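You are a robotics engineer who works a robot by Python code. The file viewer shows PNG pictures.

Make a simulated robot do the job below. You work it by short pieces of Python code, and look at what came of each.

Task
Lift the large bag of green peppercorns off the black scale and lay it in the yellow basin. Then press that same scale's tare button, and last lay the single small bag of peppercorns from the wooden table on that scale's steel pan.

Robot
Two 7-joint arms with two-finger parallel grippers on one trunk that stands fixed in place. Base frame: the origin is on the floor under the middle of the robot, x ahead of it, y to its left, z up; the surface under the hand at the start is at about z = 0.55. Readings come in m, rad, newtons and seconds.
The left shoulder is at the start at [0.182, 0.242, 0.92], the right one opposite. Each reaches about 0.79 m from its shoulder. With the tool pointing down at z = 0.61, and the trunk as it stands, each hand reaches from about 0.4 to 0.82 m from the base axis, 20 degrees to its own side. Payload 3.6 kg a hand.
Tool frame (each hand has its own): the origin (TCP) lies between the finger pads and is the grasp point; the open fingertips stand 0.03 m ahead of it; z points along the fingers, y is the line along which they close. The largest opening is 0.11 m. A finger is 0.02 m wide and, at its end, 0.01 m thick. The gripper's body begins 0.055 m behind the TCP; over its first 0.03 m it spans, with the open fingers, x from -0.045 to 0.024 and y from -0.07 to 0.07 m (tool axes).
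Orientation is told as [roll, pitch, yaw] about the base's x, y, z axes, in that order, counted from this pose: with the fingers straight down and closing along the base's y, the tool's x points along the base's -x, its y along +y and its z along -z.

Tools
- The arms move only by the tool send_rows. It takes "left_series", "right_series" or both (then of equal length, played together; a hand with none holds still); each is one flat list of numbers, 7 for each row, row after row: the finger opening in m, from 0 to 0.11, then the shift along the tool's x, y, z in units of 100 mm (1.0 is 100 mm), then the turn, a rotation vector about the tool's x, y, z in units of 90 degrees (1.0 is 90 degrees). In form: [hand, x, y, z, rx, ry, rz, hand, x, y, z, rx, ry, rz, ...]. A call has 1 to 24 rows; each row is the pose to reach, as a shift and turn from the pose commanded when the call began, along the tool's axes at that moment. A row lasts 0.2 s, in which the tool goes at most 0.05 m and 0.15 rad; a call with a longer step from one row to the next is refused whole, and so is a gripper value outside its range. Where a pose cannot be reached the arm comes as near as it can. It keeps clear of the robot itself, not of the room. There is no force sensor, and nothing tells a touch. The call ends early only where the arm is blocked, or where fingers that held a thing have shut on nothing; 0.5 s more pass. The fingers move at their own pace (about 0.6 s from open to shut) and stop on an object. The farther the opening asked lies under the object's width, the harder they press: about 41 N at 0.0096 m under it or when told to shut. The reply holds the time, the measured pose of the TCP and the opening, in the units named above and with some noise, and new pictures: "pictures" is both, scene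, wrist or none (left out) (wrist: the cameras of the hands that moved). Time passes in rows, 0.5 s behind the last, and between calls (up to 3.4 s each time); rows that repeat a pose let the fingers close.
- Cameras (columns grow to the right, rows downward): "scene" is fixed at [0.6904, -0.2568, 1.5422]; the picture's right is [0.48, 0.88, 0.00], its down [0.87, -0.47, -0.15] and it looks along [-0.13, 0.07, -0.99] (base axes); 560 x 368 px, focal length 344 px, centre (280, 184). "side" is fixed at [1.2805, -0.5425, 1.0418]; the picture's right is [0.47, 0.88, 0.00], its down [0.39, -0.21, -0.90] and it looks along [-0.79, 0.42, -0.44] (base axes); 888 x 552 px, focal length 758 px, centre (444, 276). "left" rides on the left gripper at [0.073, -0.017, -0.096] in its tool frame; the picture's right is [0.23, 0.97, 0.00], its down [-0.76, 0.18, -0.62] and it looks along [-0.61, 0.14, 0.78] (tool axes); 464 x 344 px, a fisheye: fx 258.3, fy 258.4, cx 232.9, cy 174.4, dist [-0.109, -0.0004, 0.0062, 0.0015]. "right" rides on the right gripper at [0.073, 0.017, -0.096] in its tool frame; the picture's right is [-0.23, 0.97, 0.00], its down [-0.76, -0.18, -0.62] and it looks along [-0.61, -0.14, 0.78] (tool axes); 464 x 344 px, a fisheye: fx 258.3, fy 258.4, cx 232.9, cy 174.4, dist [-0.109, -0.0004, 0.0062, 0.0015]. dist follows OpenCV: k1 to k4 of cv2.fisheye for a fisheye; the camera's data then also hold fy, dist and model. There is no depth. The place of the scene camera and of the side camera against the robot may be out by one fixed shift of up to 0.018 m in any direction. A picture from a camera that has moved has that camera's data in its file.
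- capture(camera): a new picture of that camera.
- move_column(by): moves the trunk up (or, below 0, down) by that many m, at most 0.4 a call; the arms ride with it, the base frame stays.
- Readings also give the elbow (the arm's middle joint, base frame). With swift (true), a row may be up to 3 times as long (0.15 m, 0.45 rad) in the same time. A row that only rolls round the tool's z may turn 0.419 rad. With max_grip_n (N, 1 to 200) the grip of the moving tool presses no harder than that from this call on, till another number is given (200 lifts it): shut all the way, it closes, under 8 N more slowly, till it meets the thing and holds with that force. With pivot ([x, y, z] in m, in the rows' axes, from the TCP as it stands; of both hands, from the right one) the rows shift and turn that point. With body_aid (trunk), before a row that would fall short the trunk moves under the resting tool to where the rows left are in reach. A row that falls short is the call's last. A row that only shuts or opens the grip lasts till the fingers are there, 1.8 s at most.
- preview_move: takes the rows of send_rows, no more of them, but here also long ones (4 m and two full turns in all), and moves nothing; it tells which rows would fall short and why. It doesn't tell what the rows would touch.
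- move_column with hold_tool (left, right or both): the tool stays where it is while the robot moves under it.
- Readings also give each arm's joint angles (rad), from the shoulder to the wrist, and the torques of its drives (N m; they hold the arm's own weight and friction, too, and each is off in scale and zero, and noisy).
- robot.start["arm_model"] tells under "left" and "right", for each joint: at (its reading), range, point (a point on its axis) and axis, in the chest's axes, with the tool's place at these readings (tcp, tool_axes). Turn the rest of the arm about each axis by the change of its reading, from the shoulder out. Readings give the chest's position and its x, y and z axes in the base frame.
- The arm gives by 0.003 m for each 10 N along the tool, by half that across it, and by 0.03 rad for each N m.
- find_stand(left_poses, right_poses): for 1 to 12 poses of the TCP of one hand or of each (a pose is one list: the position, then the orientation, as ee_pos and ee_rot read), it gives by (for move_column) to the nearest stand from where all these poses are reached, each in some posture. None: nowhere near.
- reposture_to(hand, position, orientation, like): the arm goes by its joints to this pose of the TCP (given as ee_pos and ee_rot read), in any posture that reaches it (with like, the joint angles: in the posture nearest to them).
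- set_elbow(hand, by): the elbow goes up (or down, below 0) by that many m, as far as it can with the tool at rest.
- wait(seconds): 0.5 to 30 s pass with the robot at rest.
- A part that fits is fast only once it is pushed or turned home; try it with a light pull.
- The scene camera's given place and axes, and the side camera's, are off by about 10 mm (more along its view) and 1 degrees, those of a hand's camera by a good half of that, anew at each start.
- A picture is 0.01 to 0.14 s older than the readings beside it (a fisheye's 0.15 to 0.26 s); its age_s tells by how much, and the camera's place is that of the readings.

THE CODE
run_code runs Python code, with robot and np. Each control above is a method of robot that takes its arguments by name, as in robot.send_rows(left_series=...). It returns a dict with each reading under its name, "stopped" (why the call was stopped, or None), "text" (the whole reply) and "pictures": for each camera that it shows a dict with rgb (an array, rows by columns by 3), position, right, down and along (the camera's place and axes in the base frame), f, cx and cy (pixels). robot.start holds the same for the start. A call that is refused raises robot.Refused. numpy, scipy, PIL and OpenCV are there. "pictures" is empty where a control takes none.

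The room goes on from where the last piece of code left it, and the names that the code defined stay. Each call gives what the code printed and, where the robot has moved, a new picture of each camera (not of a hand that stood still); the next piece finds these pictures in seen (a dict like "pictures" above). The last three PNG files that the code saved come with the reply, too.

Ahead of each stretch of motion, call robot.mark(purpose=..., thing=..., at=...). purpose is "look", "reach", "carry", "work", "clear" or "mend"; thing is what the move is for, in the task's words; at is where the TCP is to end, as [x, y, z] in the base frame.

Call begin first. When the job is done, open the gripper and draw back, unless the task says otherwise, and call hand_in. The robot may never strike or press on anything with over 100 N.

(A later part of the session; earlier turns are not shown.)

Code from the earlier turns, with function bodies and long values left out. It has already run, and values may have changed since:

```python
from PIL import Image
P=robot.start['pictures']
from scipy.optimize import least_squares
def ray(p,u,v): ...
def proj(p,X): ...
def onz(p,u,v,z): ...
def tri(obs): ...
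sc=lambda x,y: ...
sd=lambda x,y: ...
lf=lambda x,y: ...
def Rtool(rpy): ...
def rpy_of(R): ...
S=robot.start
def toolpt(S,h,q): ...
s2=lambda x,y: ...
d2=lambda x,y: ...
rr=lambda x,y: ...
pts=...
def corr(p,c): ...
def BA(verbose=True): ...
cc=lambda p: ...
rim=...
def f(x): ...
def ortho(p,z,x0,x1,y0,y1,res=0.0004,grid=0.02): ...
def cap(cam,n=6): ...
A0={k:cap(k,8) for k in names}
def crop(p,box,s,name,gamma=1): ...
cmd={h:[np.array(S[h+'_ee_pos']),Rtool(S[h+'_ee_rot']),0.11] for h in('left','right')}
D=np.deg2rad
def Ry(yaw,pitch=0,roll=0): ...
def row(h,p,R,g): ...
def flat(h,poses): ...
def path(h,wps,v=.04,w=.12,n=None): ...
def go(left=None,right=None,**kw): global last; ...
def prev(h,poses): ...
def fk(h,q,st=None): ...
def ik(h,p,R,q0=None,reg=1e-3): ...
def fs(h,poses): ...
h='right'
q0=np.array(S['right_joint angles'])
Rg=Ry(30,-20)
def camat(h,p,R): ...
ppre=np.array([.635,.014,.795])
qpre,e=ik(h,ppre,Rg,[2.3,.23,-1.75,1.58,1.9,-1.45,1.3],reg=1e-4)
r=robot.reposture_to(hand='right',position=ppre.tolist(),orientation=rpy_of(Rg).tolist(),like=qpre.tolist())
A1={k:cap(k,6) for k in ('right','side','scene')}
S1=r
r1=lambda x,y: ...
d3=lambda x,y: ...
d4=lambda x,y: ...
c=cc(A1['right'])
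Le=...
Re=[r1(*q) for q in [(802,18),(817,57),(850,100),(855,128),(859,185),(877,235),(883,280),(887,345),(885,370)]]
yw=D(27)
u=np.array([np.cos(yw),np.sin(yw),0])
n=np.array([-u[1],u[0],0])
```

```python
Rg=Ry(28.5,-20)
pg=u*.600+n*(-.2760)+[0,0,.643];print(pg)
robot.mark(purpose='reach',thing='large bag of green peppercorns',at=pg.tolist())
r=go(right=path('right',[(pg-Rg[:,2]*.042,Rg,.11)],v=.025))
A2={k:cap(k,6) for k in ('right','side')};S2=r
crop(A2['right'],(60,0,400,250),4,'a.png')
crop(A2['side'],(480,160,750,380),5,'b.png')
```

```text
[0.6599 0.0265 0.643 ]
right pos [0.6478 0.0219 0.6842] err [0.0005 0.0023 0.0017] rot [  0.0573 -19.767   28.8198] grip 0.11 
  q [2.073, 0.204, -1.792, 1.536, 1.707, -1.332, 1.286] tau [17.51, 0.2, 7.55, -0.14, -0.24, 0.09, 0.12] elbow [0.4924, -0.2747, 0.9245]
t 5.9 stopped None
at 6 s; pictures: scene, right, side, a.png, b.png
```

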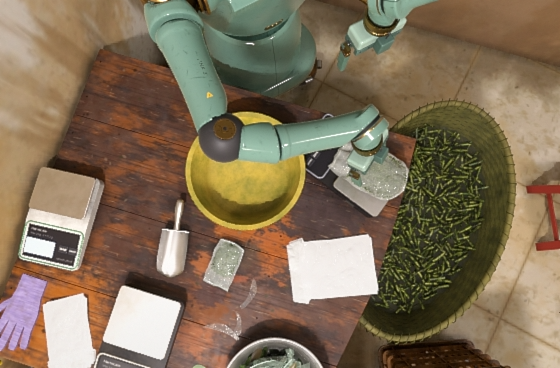

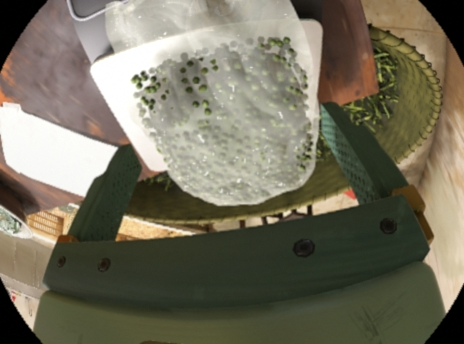

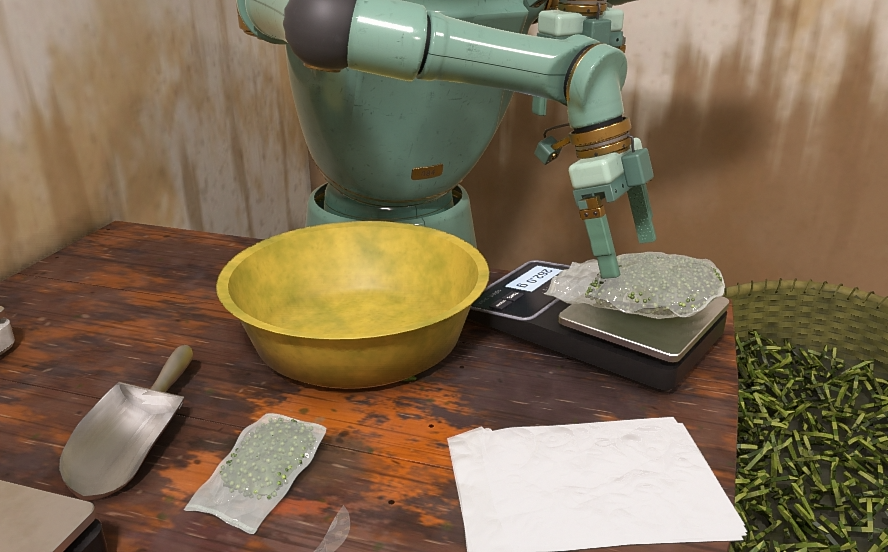

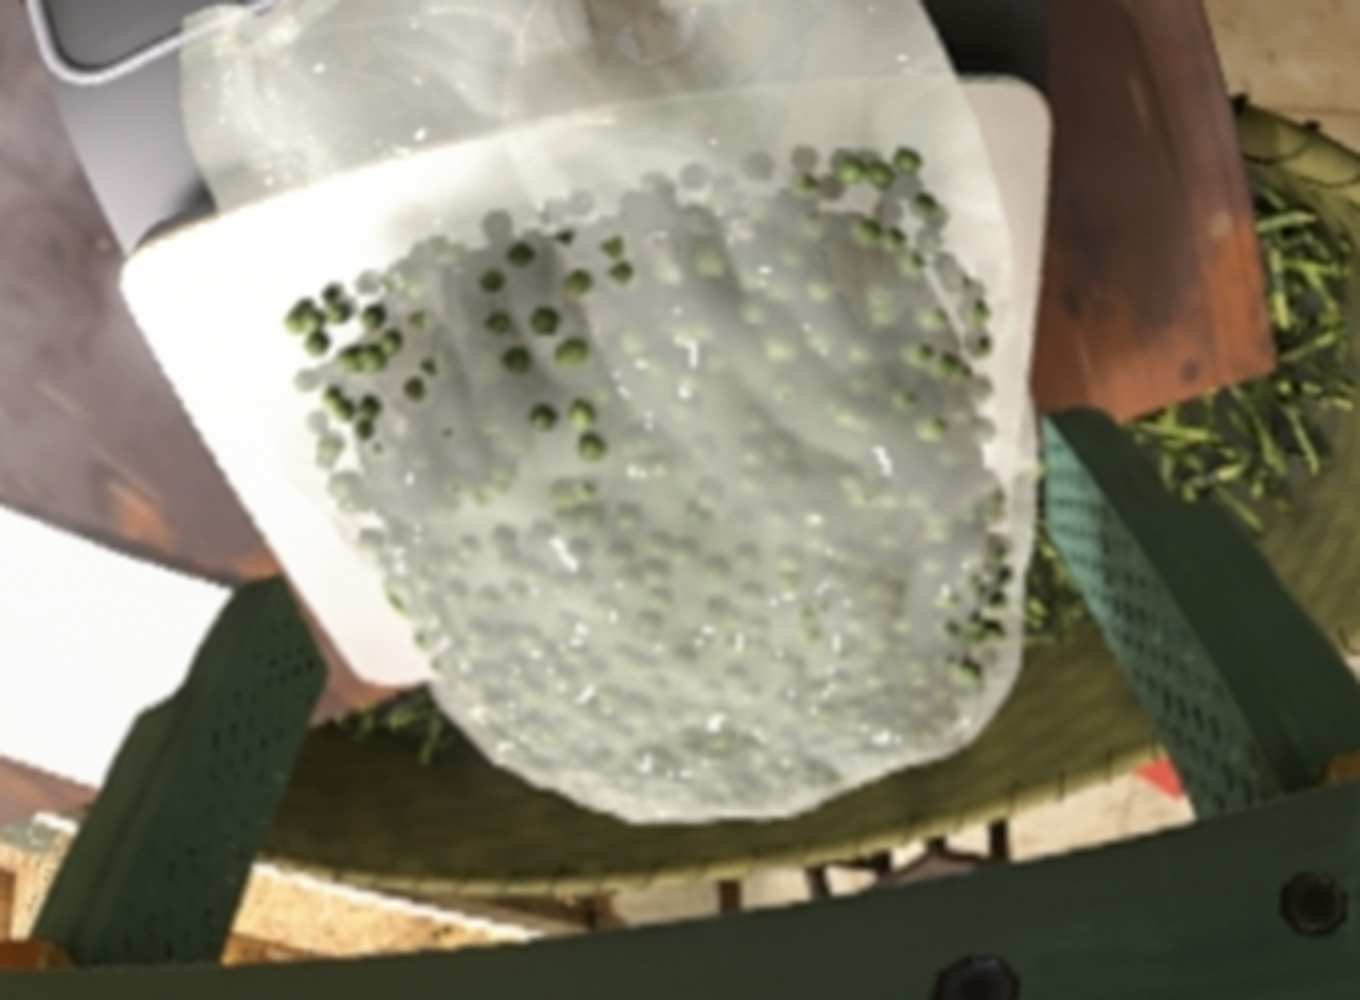

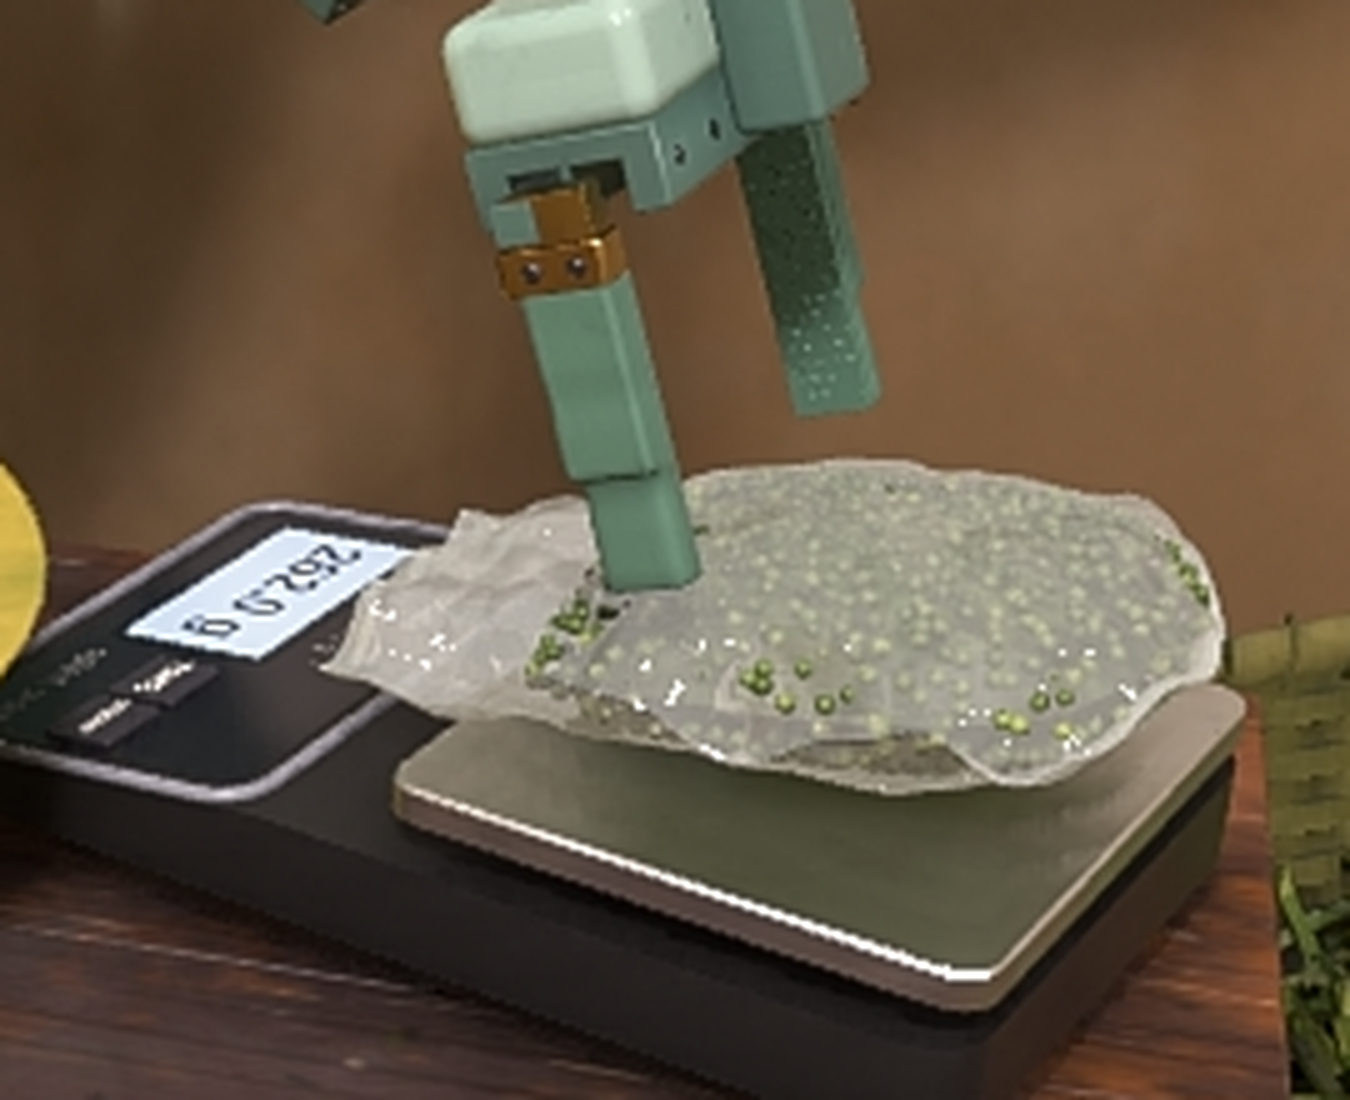

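```python
c1=cc(A1['right']);c2=cc(A2['right'])
for a,b in [((792,21),(906,160)),((413,118),(300,319)),((598,178),(591,446)),((570,160),(543,417)),((457,315),(398,600)),((467,346),(421,638)),((845,130),(982,344)),((869,366),(970,668)),((811,174),(933,428)),((877,296),(997,578))]:
    X,e=tri([(c1,r1(*a)),(c2,r1(*b))]);print(X,round(X@u,4),round(X@n,4),e)
Le=[r1(*q) for q in [(285,319),(293,379),(304,420),(315,455),(328,490),(357,540),(373,568),(388,602),(414,640)]]
Re=[r1(*q) for q in [(921,158),(948,210),(990,305),(993,345),(995,385),(995,430),(1005,500),(1010,550),(1008,580),(1006,630)]]
for E in(Le,Re): print(np.array([[onz(c2,*q,.633)@u,onz(c2,*q,.633)@n] for q in E]).T)
def tcp_from(p,h='right'):
    Rs=Rtool(S[h+'_ee_rot']);B0=np.array([A0[h][k] for k in('right','down','along')]).T;B=np.array([p[k] for k in('right','down','along')]).T
    M=B@B0.T
    return p['position']-M@(A0[h]['position']-np.array(S[h+'_ee_pos'])),M@Rs
t,Rm=tcp_from(A2['right']);print(t,t@u,t@n,np.rad2deg(rpy_of(Rm)))
for y in(-.055,.055):
    X=t+Rm@[0,y,.055];print(X,X@u,X@n)
```

```text
[0.6046 0.0502 0.6205] 0.5615 -0.2298 [array([ 0.9, -0.5]), array([-1.5,  0.8])]
[ 0.6617 -0.0341  0.6069] 0.5741 -0.3308 [array([0.2, 0.1]), array([-0.3, -0.1])]
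[0.6568 0.0165 0.6376] 0.5927 -0.2835 [array([0.9, 0.1]), array([-1.5, -0. ])]
[0.6543 0.0087 0.6352] 0.5869 -0.2893 [array([0.8, 0.1]), array([-1.3, -0.1])]
[ 0.7163 -0.0094  0.625 ] 0.634 -0.3336 [array([0.4, 0.1]), array([-0.5, -0.1])]
[ 0.7258 -0.0042  0.627 ] 0.6448 -0.3332 [array([0.7, 0.2]), array([-1. , -0.1])]
[0.6288 0.0721 0.6287] 0.593 -0.2212 [array([ 1.1, -0.5]), array([-1.7,  0.8])]
[0.6941 0.1028 0.643 ] 0.6651 -0.2235 [array([-0.,  0.]), array([0., 0.])]
[0.6401 0.0654 0.6392] 0.6 -0.2323 [array([ 1.3, -0.4]), array([-2. ,  0.7])]
[0.6732 0.0979 0.6371] 0.6443 -0.2184 [array([ 0.6, -0.2]), array([-0.8,  0.3])]
[[ 0.5576  0.5688  0.5772  0.5849  0.5932  0.6066  0.6147  0.6248  0.6378]
 [-0.3193 -0.3231 -0.3251 -0.3267 -0.3281 -0.3286 -0.3291 -0.3305 -0.3305]]
[[ 0.5538  0.563   0.5811  0.5893  0.5979  0.6082  0.6265  0.6413  0.6509
   0.6687]
 [-0.2295 -0.2262 -0.2202 -0.2196 -0.2191 -0.2188 -0.2161 -0.2141 -0.2139
  -0.213 ]]
[0.6471 0.02   0.6844] 0.5856460645499194 -0.2759180081755975 [  0.1413 -19.7519  28.8884]
[ 0.6899 -0.019   0.6325] 0.6060755117826102 -0.33013313218476303
[0.6367 0.0773 0.6327] 0.6023611915032232 -0.22019965813348263
at 6 s; pictures: none, as the robot has not moved
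```

```python
pg=pg+n*.001
r=go(right=path('right',[(pg-Rg[:,2]*.021,Rg,.11)],v=.008))
A3={k:cap(k,4) for k in ('right','side')};S3=r
crop(A3['right'],(60,0,400,250),4,'a.png')
crop(A3['side'],(480,160,750,380),5,'b.png')
```

```text
right pos [0.6523 0.0244 0.6647] err [-0.0008  0.0005  0.002 ] rot [  0.0573 -19.7097  28.7052] grip 0.11 
  q [2.028, 0.182, -1.801, 1.485, 1.665, -1.304, 1.262] tau [17.14, 0.11, 7.23, -0.17, -0.26, 0.15, 0.11] elbow [0.4946, -0.2687, 0.9114]
t 7.0 stopped None
at 7 s; pictures: scene, right, side, a.png, b.png
```

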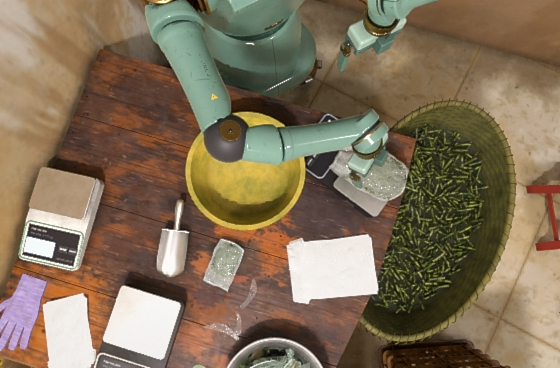

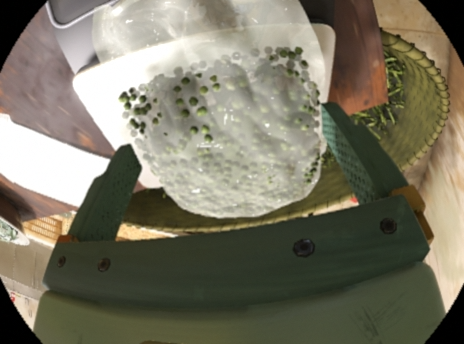

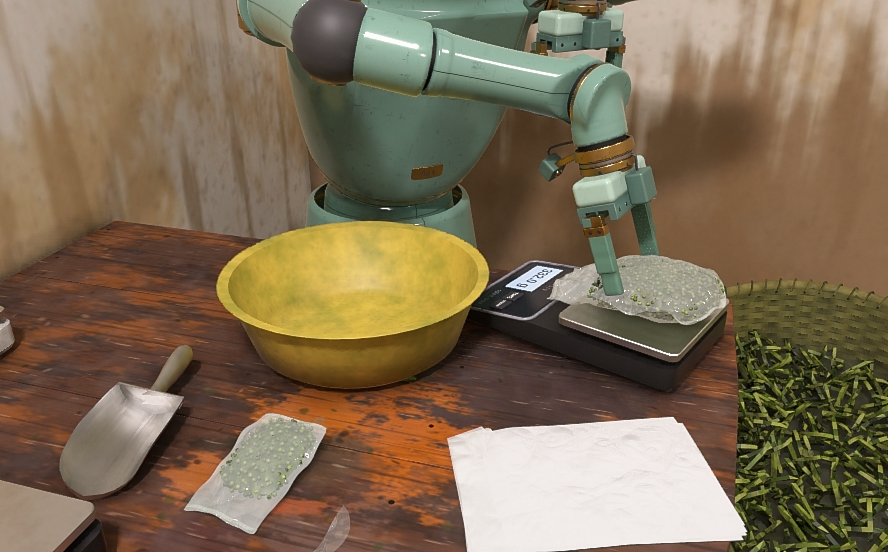

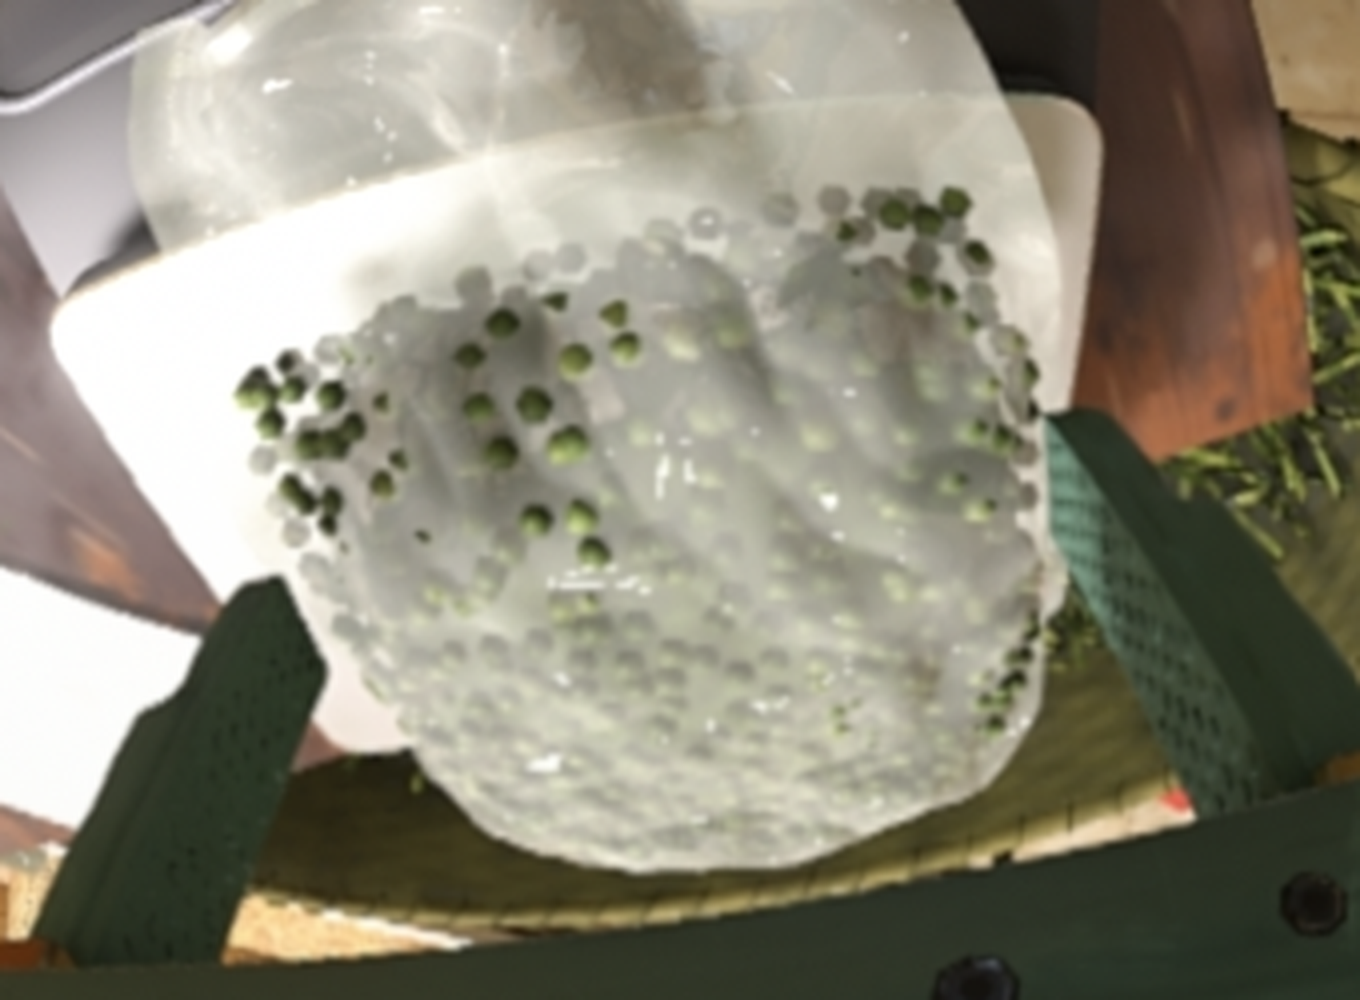

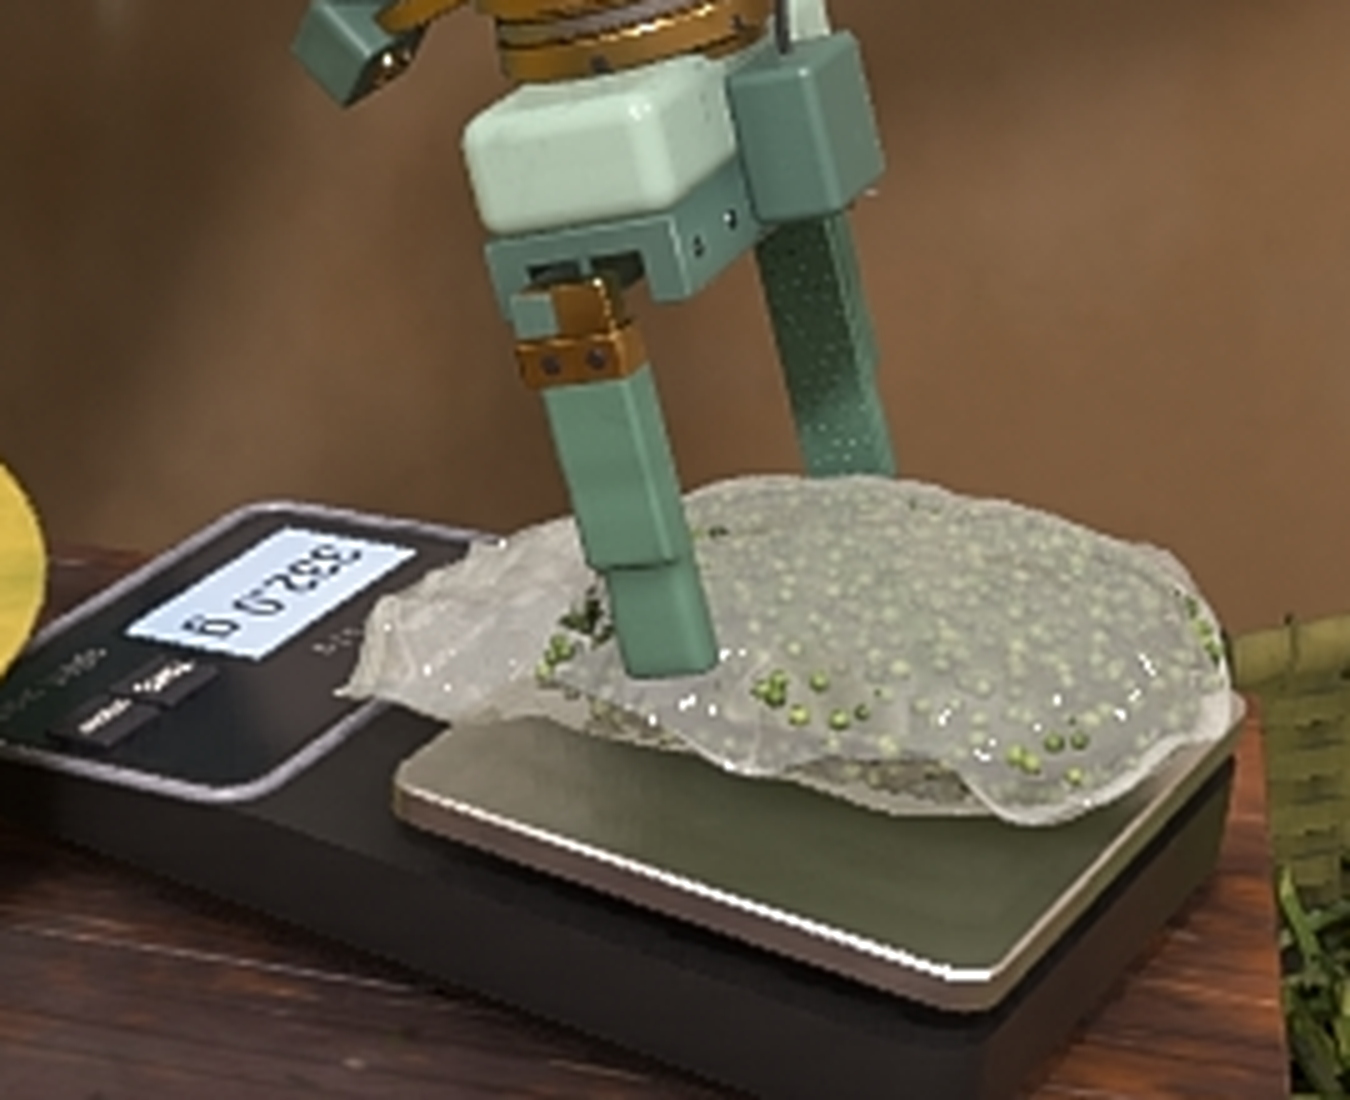

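```python
pg=pg+u*.004+[0,0,-.003]
r=go(right=path('right',[(pg,Rg,.11)],v=.008))
A4={k:cap(k,2) for k in ('right','side')}
crop(A4['right'],(60,0,400,250),3,'a.png')
crop(A4['side'],(480,160,750,380),4,'b.png')
```

```text
right pos [0.6612 0.0283 0.6427] err [-0.0018 -0.0009  0.0027] rot [  0.1146 -19.767   28.7625] grip 0.1099 
  q [1.977, 0.148, -1.805, 1.405, 1.63, -1.271, 1.216] tau [15.32, -0.55, 6.2, -0.1, -0.31, 0.29, 0.11] elbow [0.4941, -0.2622, 0.8922]
t 8.5 stopped None
at 9 s; pictures: scene, right, side, a.png, b.png
```

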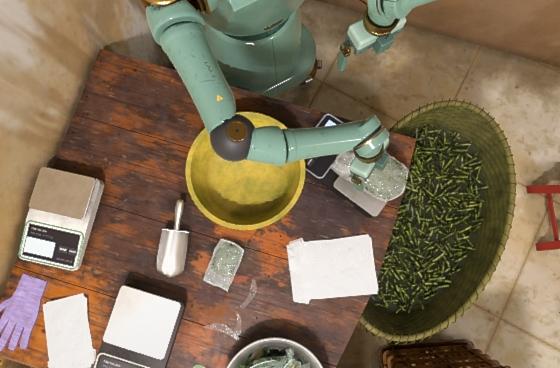

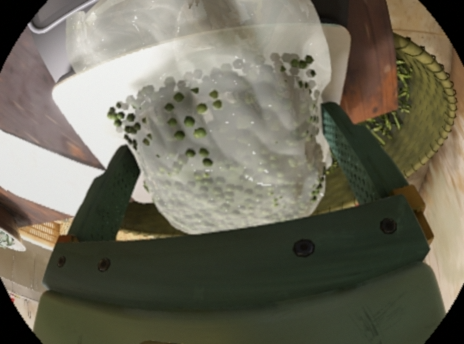

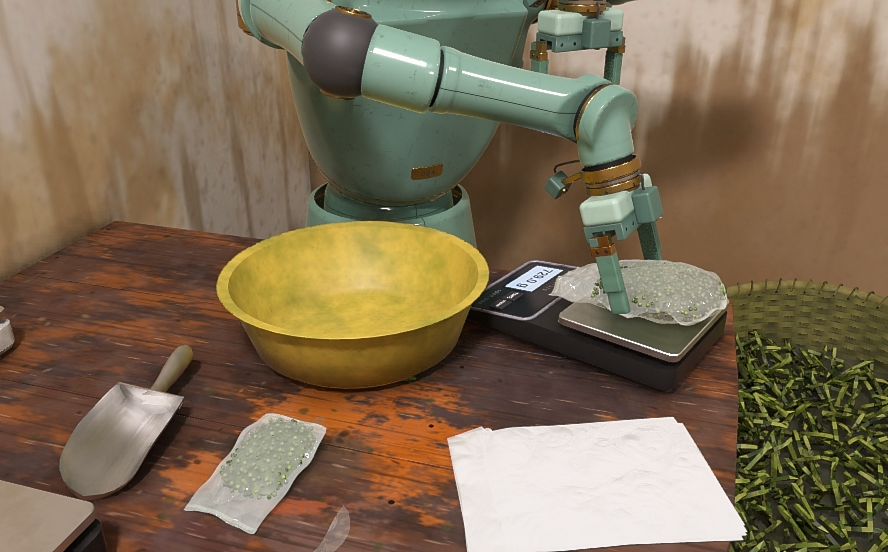

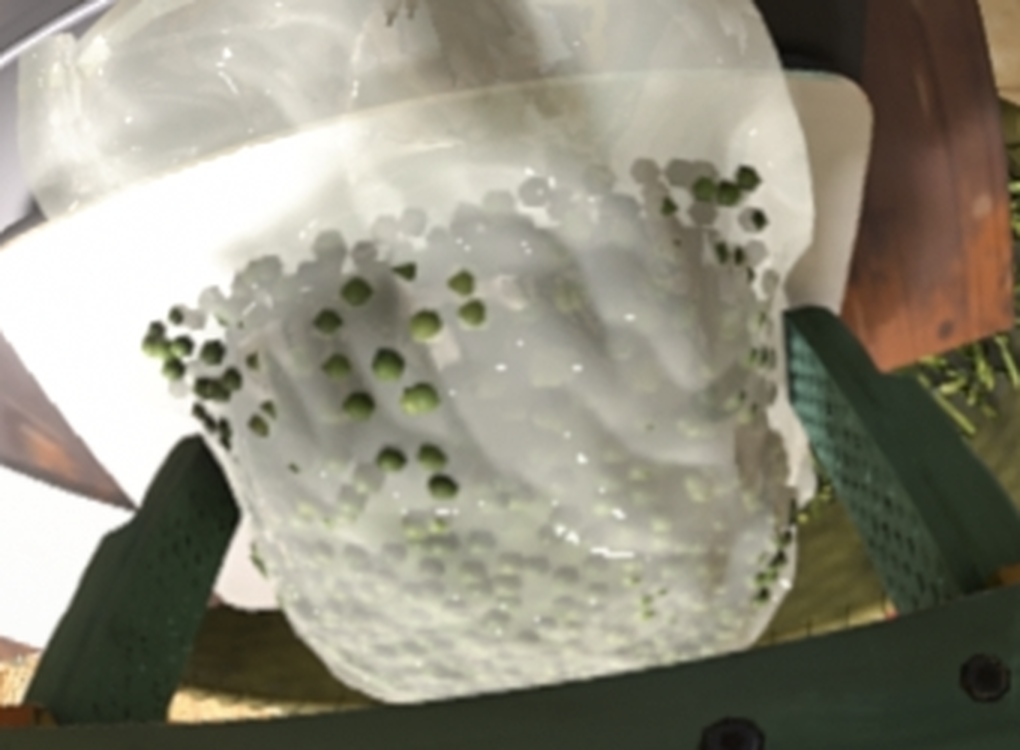

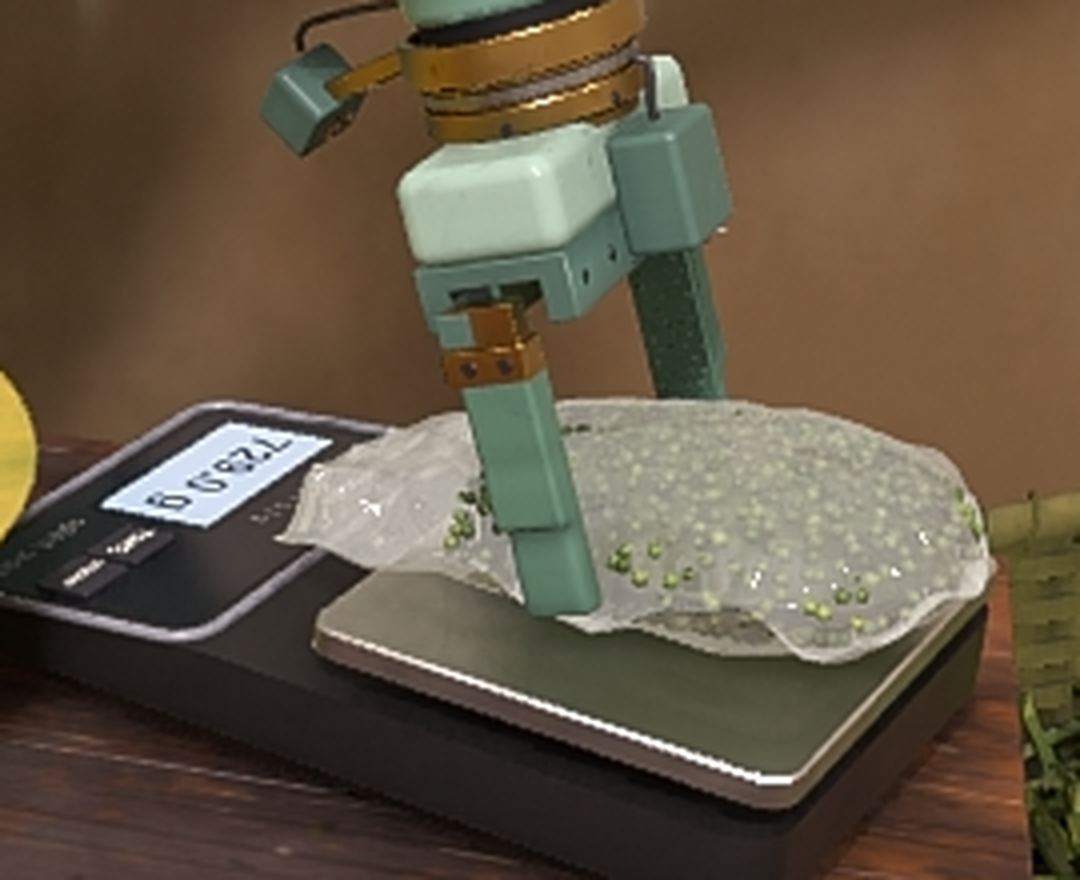

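```python
r=go(right=[[pg,Rg,0.0]],max_grip_n=20)
A4={k:cap(k,2) for k in ('right','side')}
crop(A4['right'],(60,0,400,250),3,'a.png')
crop(A4['side'],(480,160,750,380),4,'b.png')
```

```text
right pos [0.663  0.0298 0.6405] err [-0.      0.0006  0.0005] rot [ -0.2865 -19.8816  28.5333] grip 0.0193 
  q [1.99, 0.141, -1.824, 1.403, 1.63, -1.26, 1.227] tau [15.65, -1.15, 6.81, 0.12, -0.02, 0.06, 0.07] elbow [0.4918, -0.2559, 0.8953]
t 13.9 stopped None
at 15 s; pictures: scene, right, side, a.png, b.png
```

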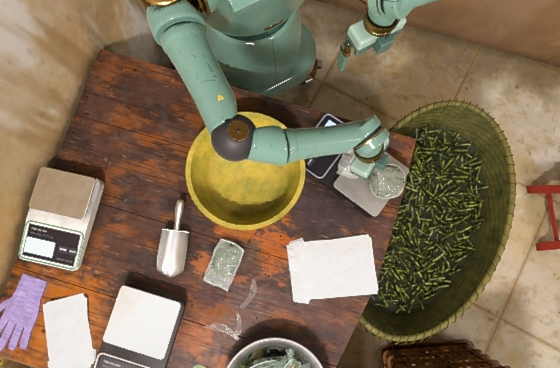

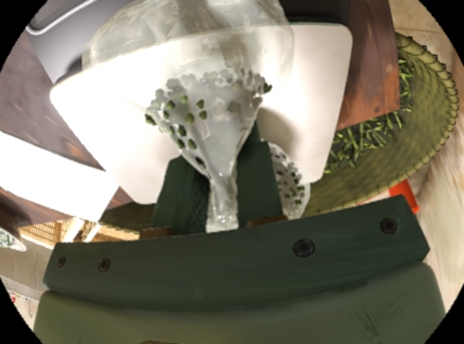

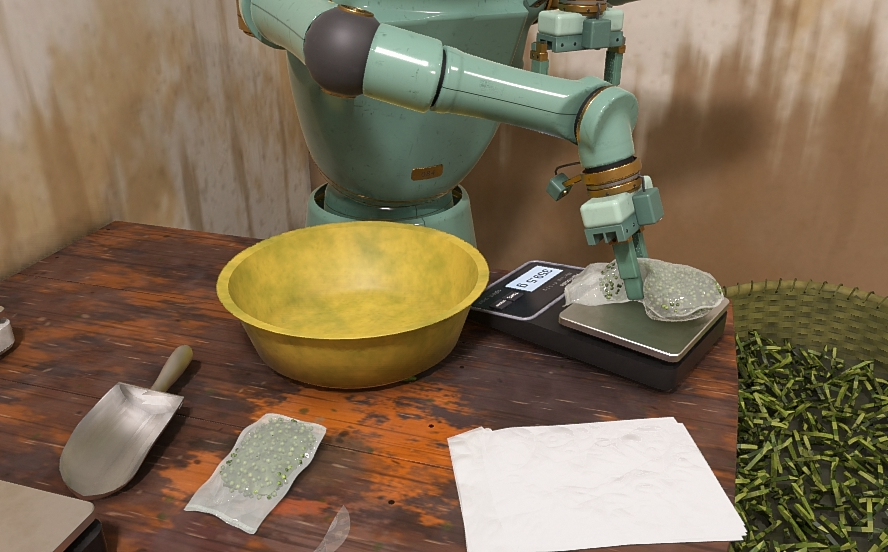

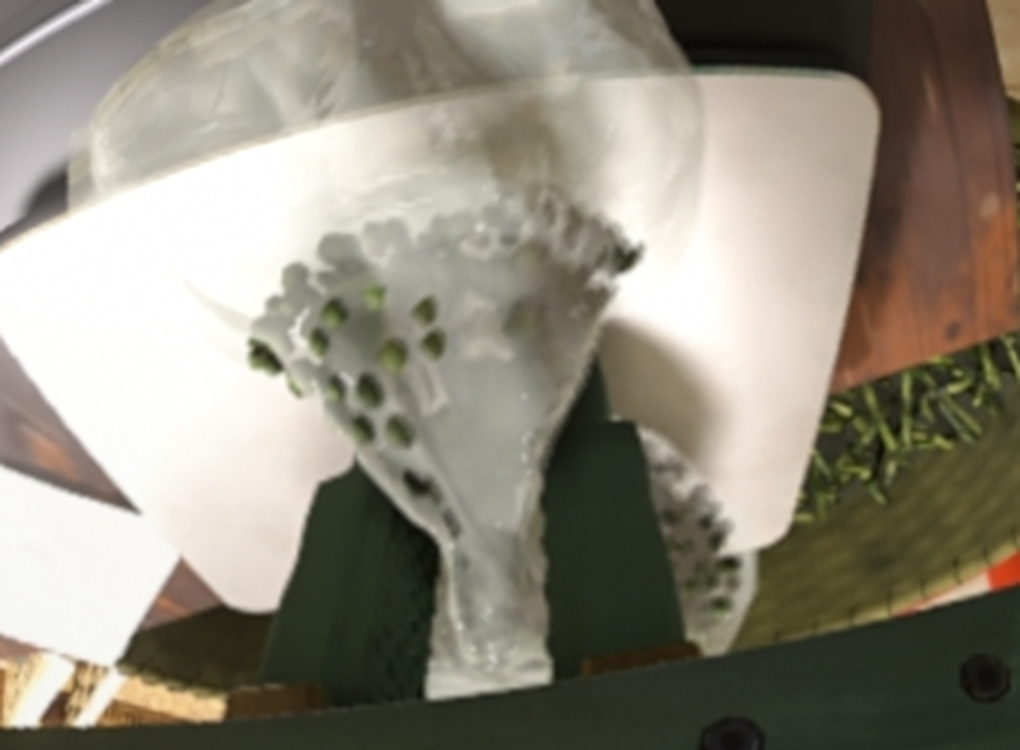

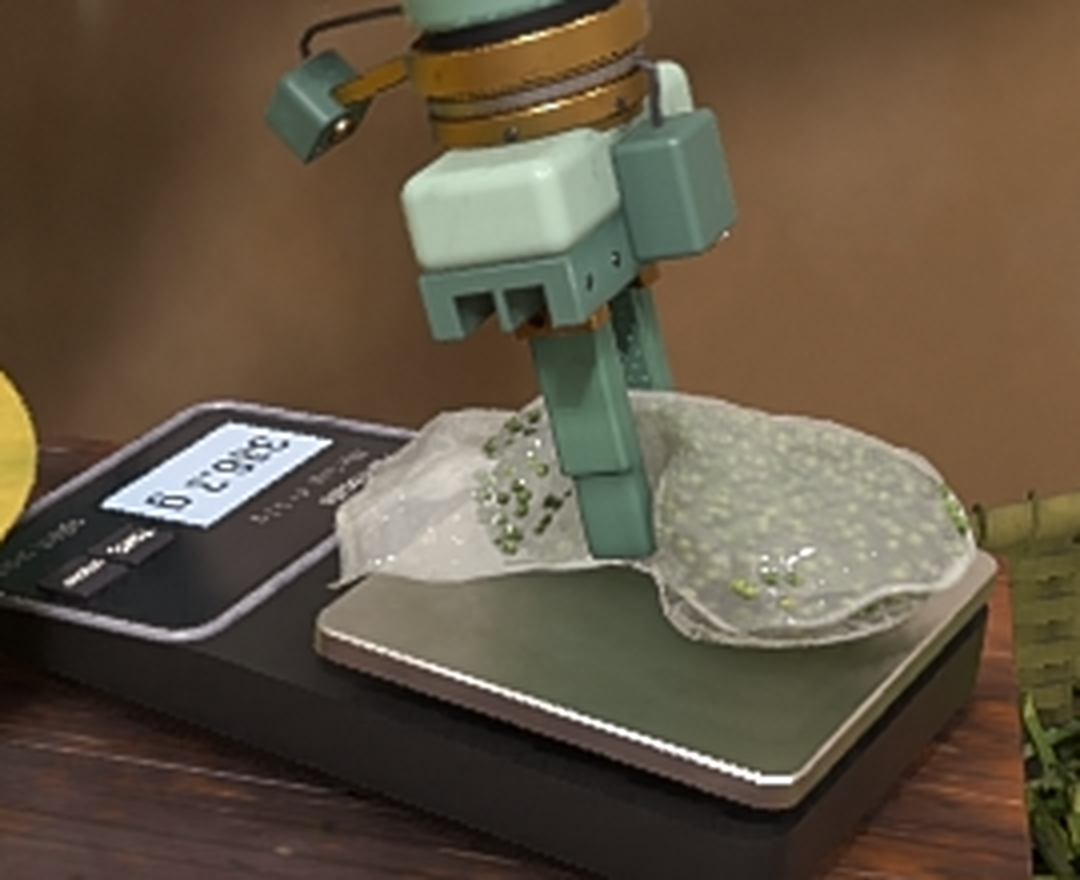

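```python
robot.mark(purpose='carry',thing='large bag of green peppercorns',at=[.505,-.272,.60])
r=go(right=path('right',[(pg+[-.002,-.002,.05],Rg,0),(pg+[-.015,-.02,.125],Rg,0)],v=.022))
A5={k:cap(k,2) for k in ('right','side')}
crop(A5['side'],(480,100,750,380),4,'b.png')
```

```text
right pos [0.6482 0.0099 0.7652] err [0.0002 0.0007 0.0002] rot [  0.     -19.8816  28.5333] grip 0.0116 
  q [2.241, 0.248, -1.745, 1.58, 1.904, -1.436, 1.283] tau [18.01, 0.44, 8.72, -1.11, -0.33, 0.02, 0.0] elbow [0.4887, -0.2899, 0.9747]
t 17.4 stopped None
at 18 s; pictures: scene, right, side, b.png
```

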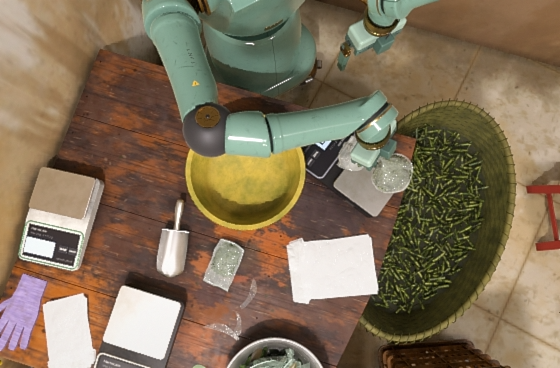

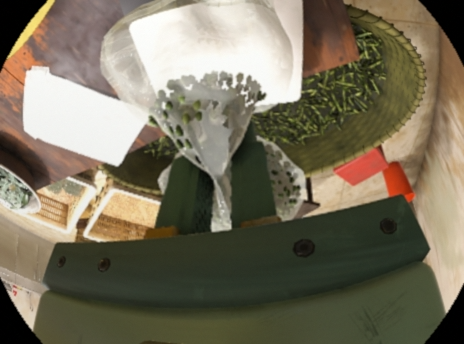

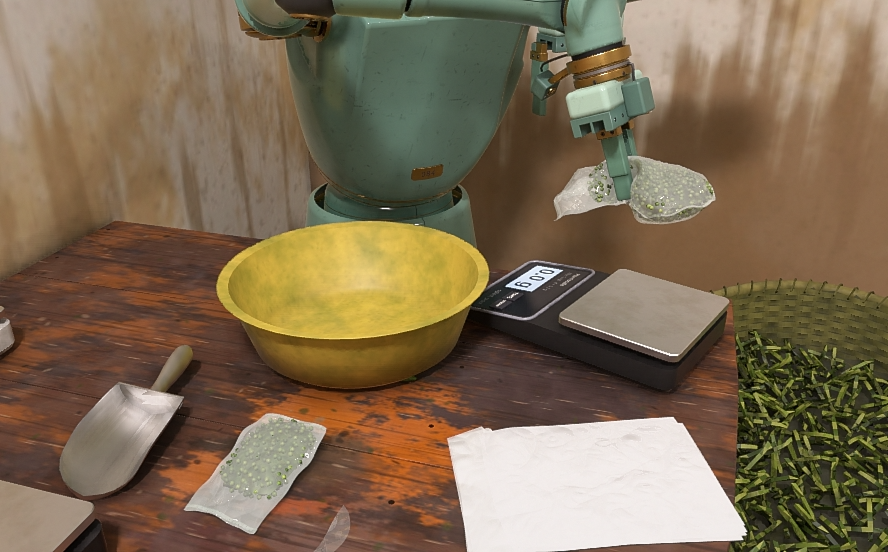

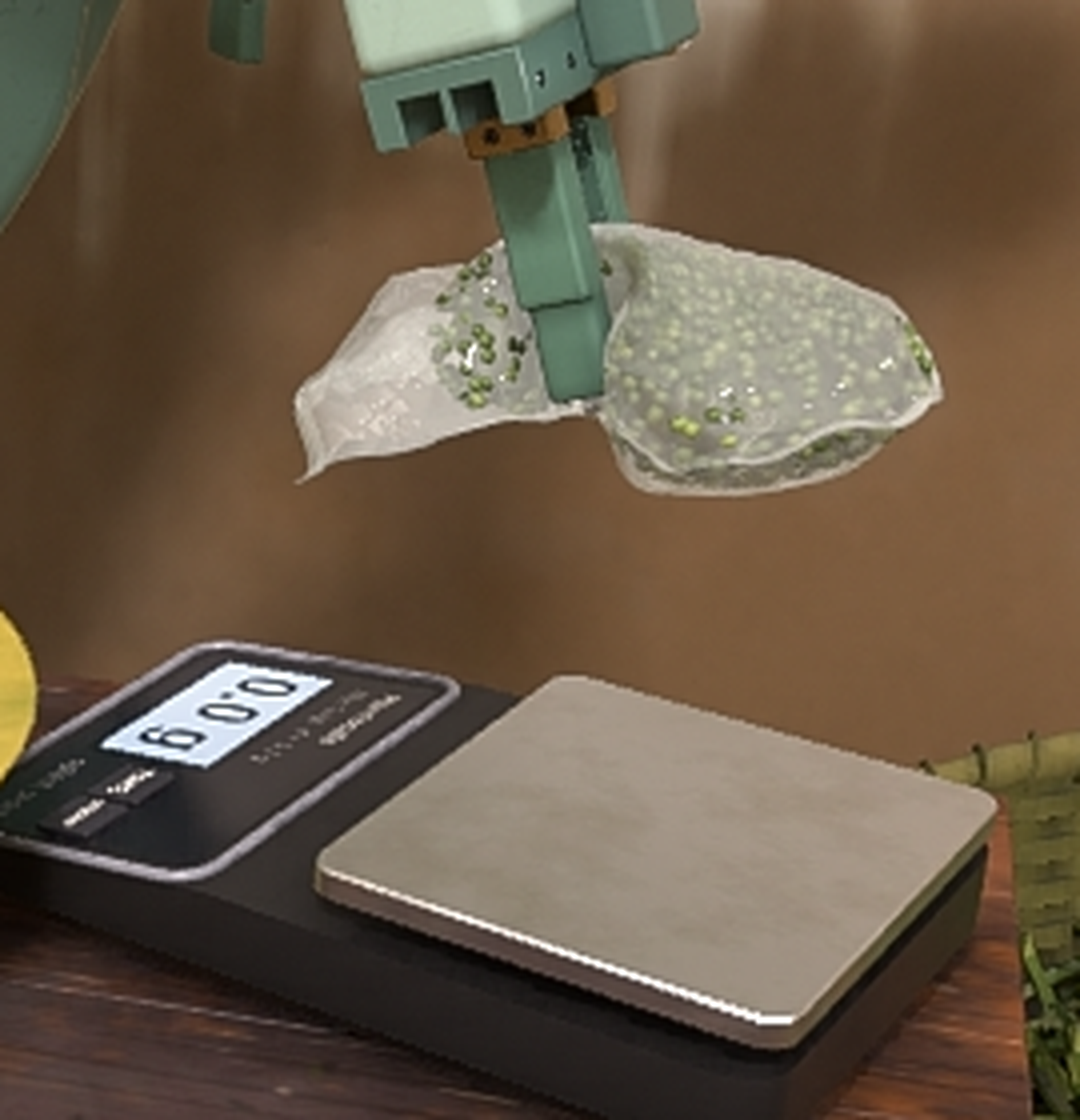

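```python
rim=[(cc(P['scene']),uv) for p,uv in rim[:14]]+[(cc(P['side']),uv) for p,uv in rim[14:26]]+[(cc(P['right']),uv) for p,uv in rim[26:]]
basin=least_squares(f,[.5,-.25,.65,.15]).x;print(basin)
Rb=Ry(22,-13);ub=np.array([np.cos(D(22)),np.sin(D(22)),0])
pb=np.r_[basin[:2],.599]-ub*.014
wp=path('right',[([.575,-.13,.755],Ry(25,-17),0),(pb+[.004,.012,.105],Rb,0),(pb,Rb,0)],v=.032)
print(len(wp),pb);t=robot.preview_move(right_series=flat('right',wp))['text'];print(t)
if 'short' not in t or 'no row' in t.lower():
    robot.mark(purpose='carry',thing='large bag of green peppercorns',at=pb.tolist())
    r=go(right=wp)
```

```text
[ 0.5087 -0.2682  0.6434  0.1601]
18 [ 0.4958 -0.2734  0.599 ]
every row is in reach
right pos [ 0.4958 -0.2724  0.6   ] err [0.    0.001 0.001] rot [  0.1719 -12.8916  22.1735] grip 0.0115 
  q [1.969, 1.185, -2.005, 2.264, 1.372, -1.234, 1.18] tau [9.75, 1.23, 6.52, 2.0, -0.17, 0.1, 0.04] elbow [0.3232, -0.5217, 0.8993]
t 26.2 stopped None
at 26 s; pictures: scene, right, side
```

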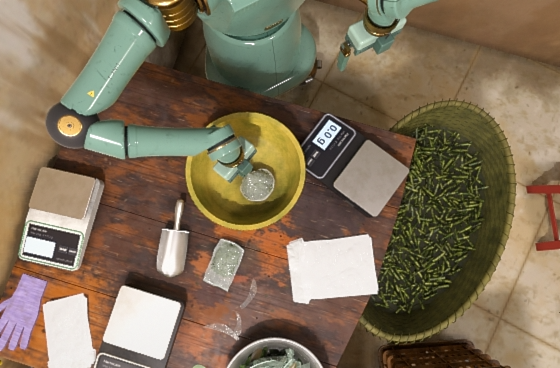

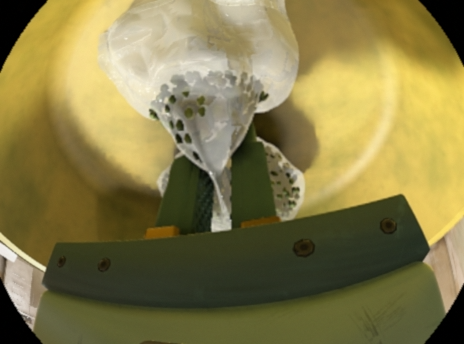

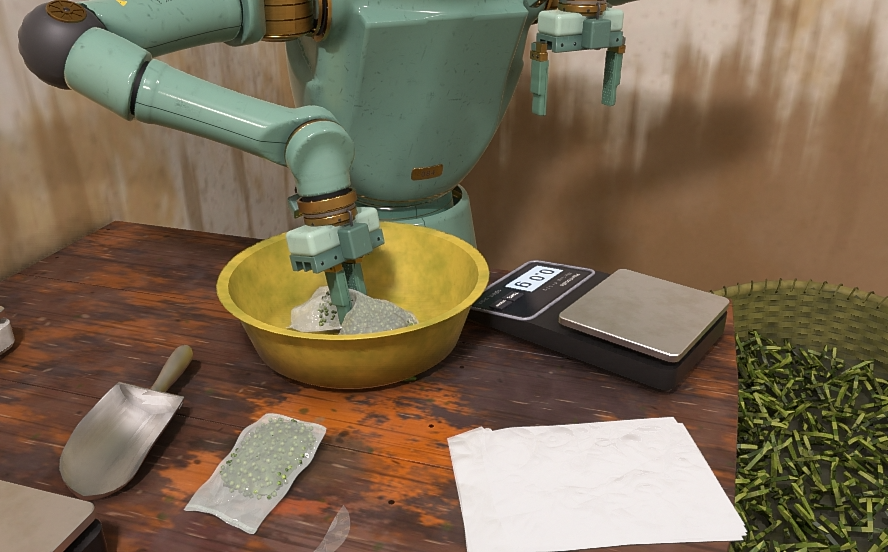

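```python
pb2=pb+[0,0,-.004];pup=pb+[0,-.003,.115]
robot.mark(purpose='clear',thing='large bag of green peppercorns',at=pup.tolist())
wp=[[pb2,Rb,.02],[pb2,Rb,.11]]
save=cmd['right'];cmd['right']=[pb2,Rb,.11];wp+=path('right',[(pup,Rb,.11)],v=.025);cmd['right']=save
r=go(right=wp)
A6={k:cap(k,6) for k in ('scene','side')}
Image.fromarray(ortho(cc(A6['scene']),.605,.52,.82,-.14,.2)).save('a.png')
Image.fromarray(ortho(cc(A6['side']),.605,.52,.82,-.14,.2)).save('b.png')
Image.fromarray(ortho(cc(A6['side']),.5836,.50,.62,-.14,-.0,res=.00015,grid=.01)).save('c.png')
```

```text
right pos [ 0.4955 -0.2784  0.7159] err [-0.0003 -0.002   0.0019] rot [ -0.1719 -13.0634  21.9443] grip 0.1099 
  q [2.281, 1.278, -1.908, 2.382, 1.82, -1.517, 1.189] tau [9.49, -2.23, 6.44, -0.01, -0.06, -0.04, 0.08] elbow [0.2988, -0.5347, 0.9386]
t 29.4 stopped None
at 29 s; pictures: scene, right, side, a.png, b.png, c.png
```

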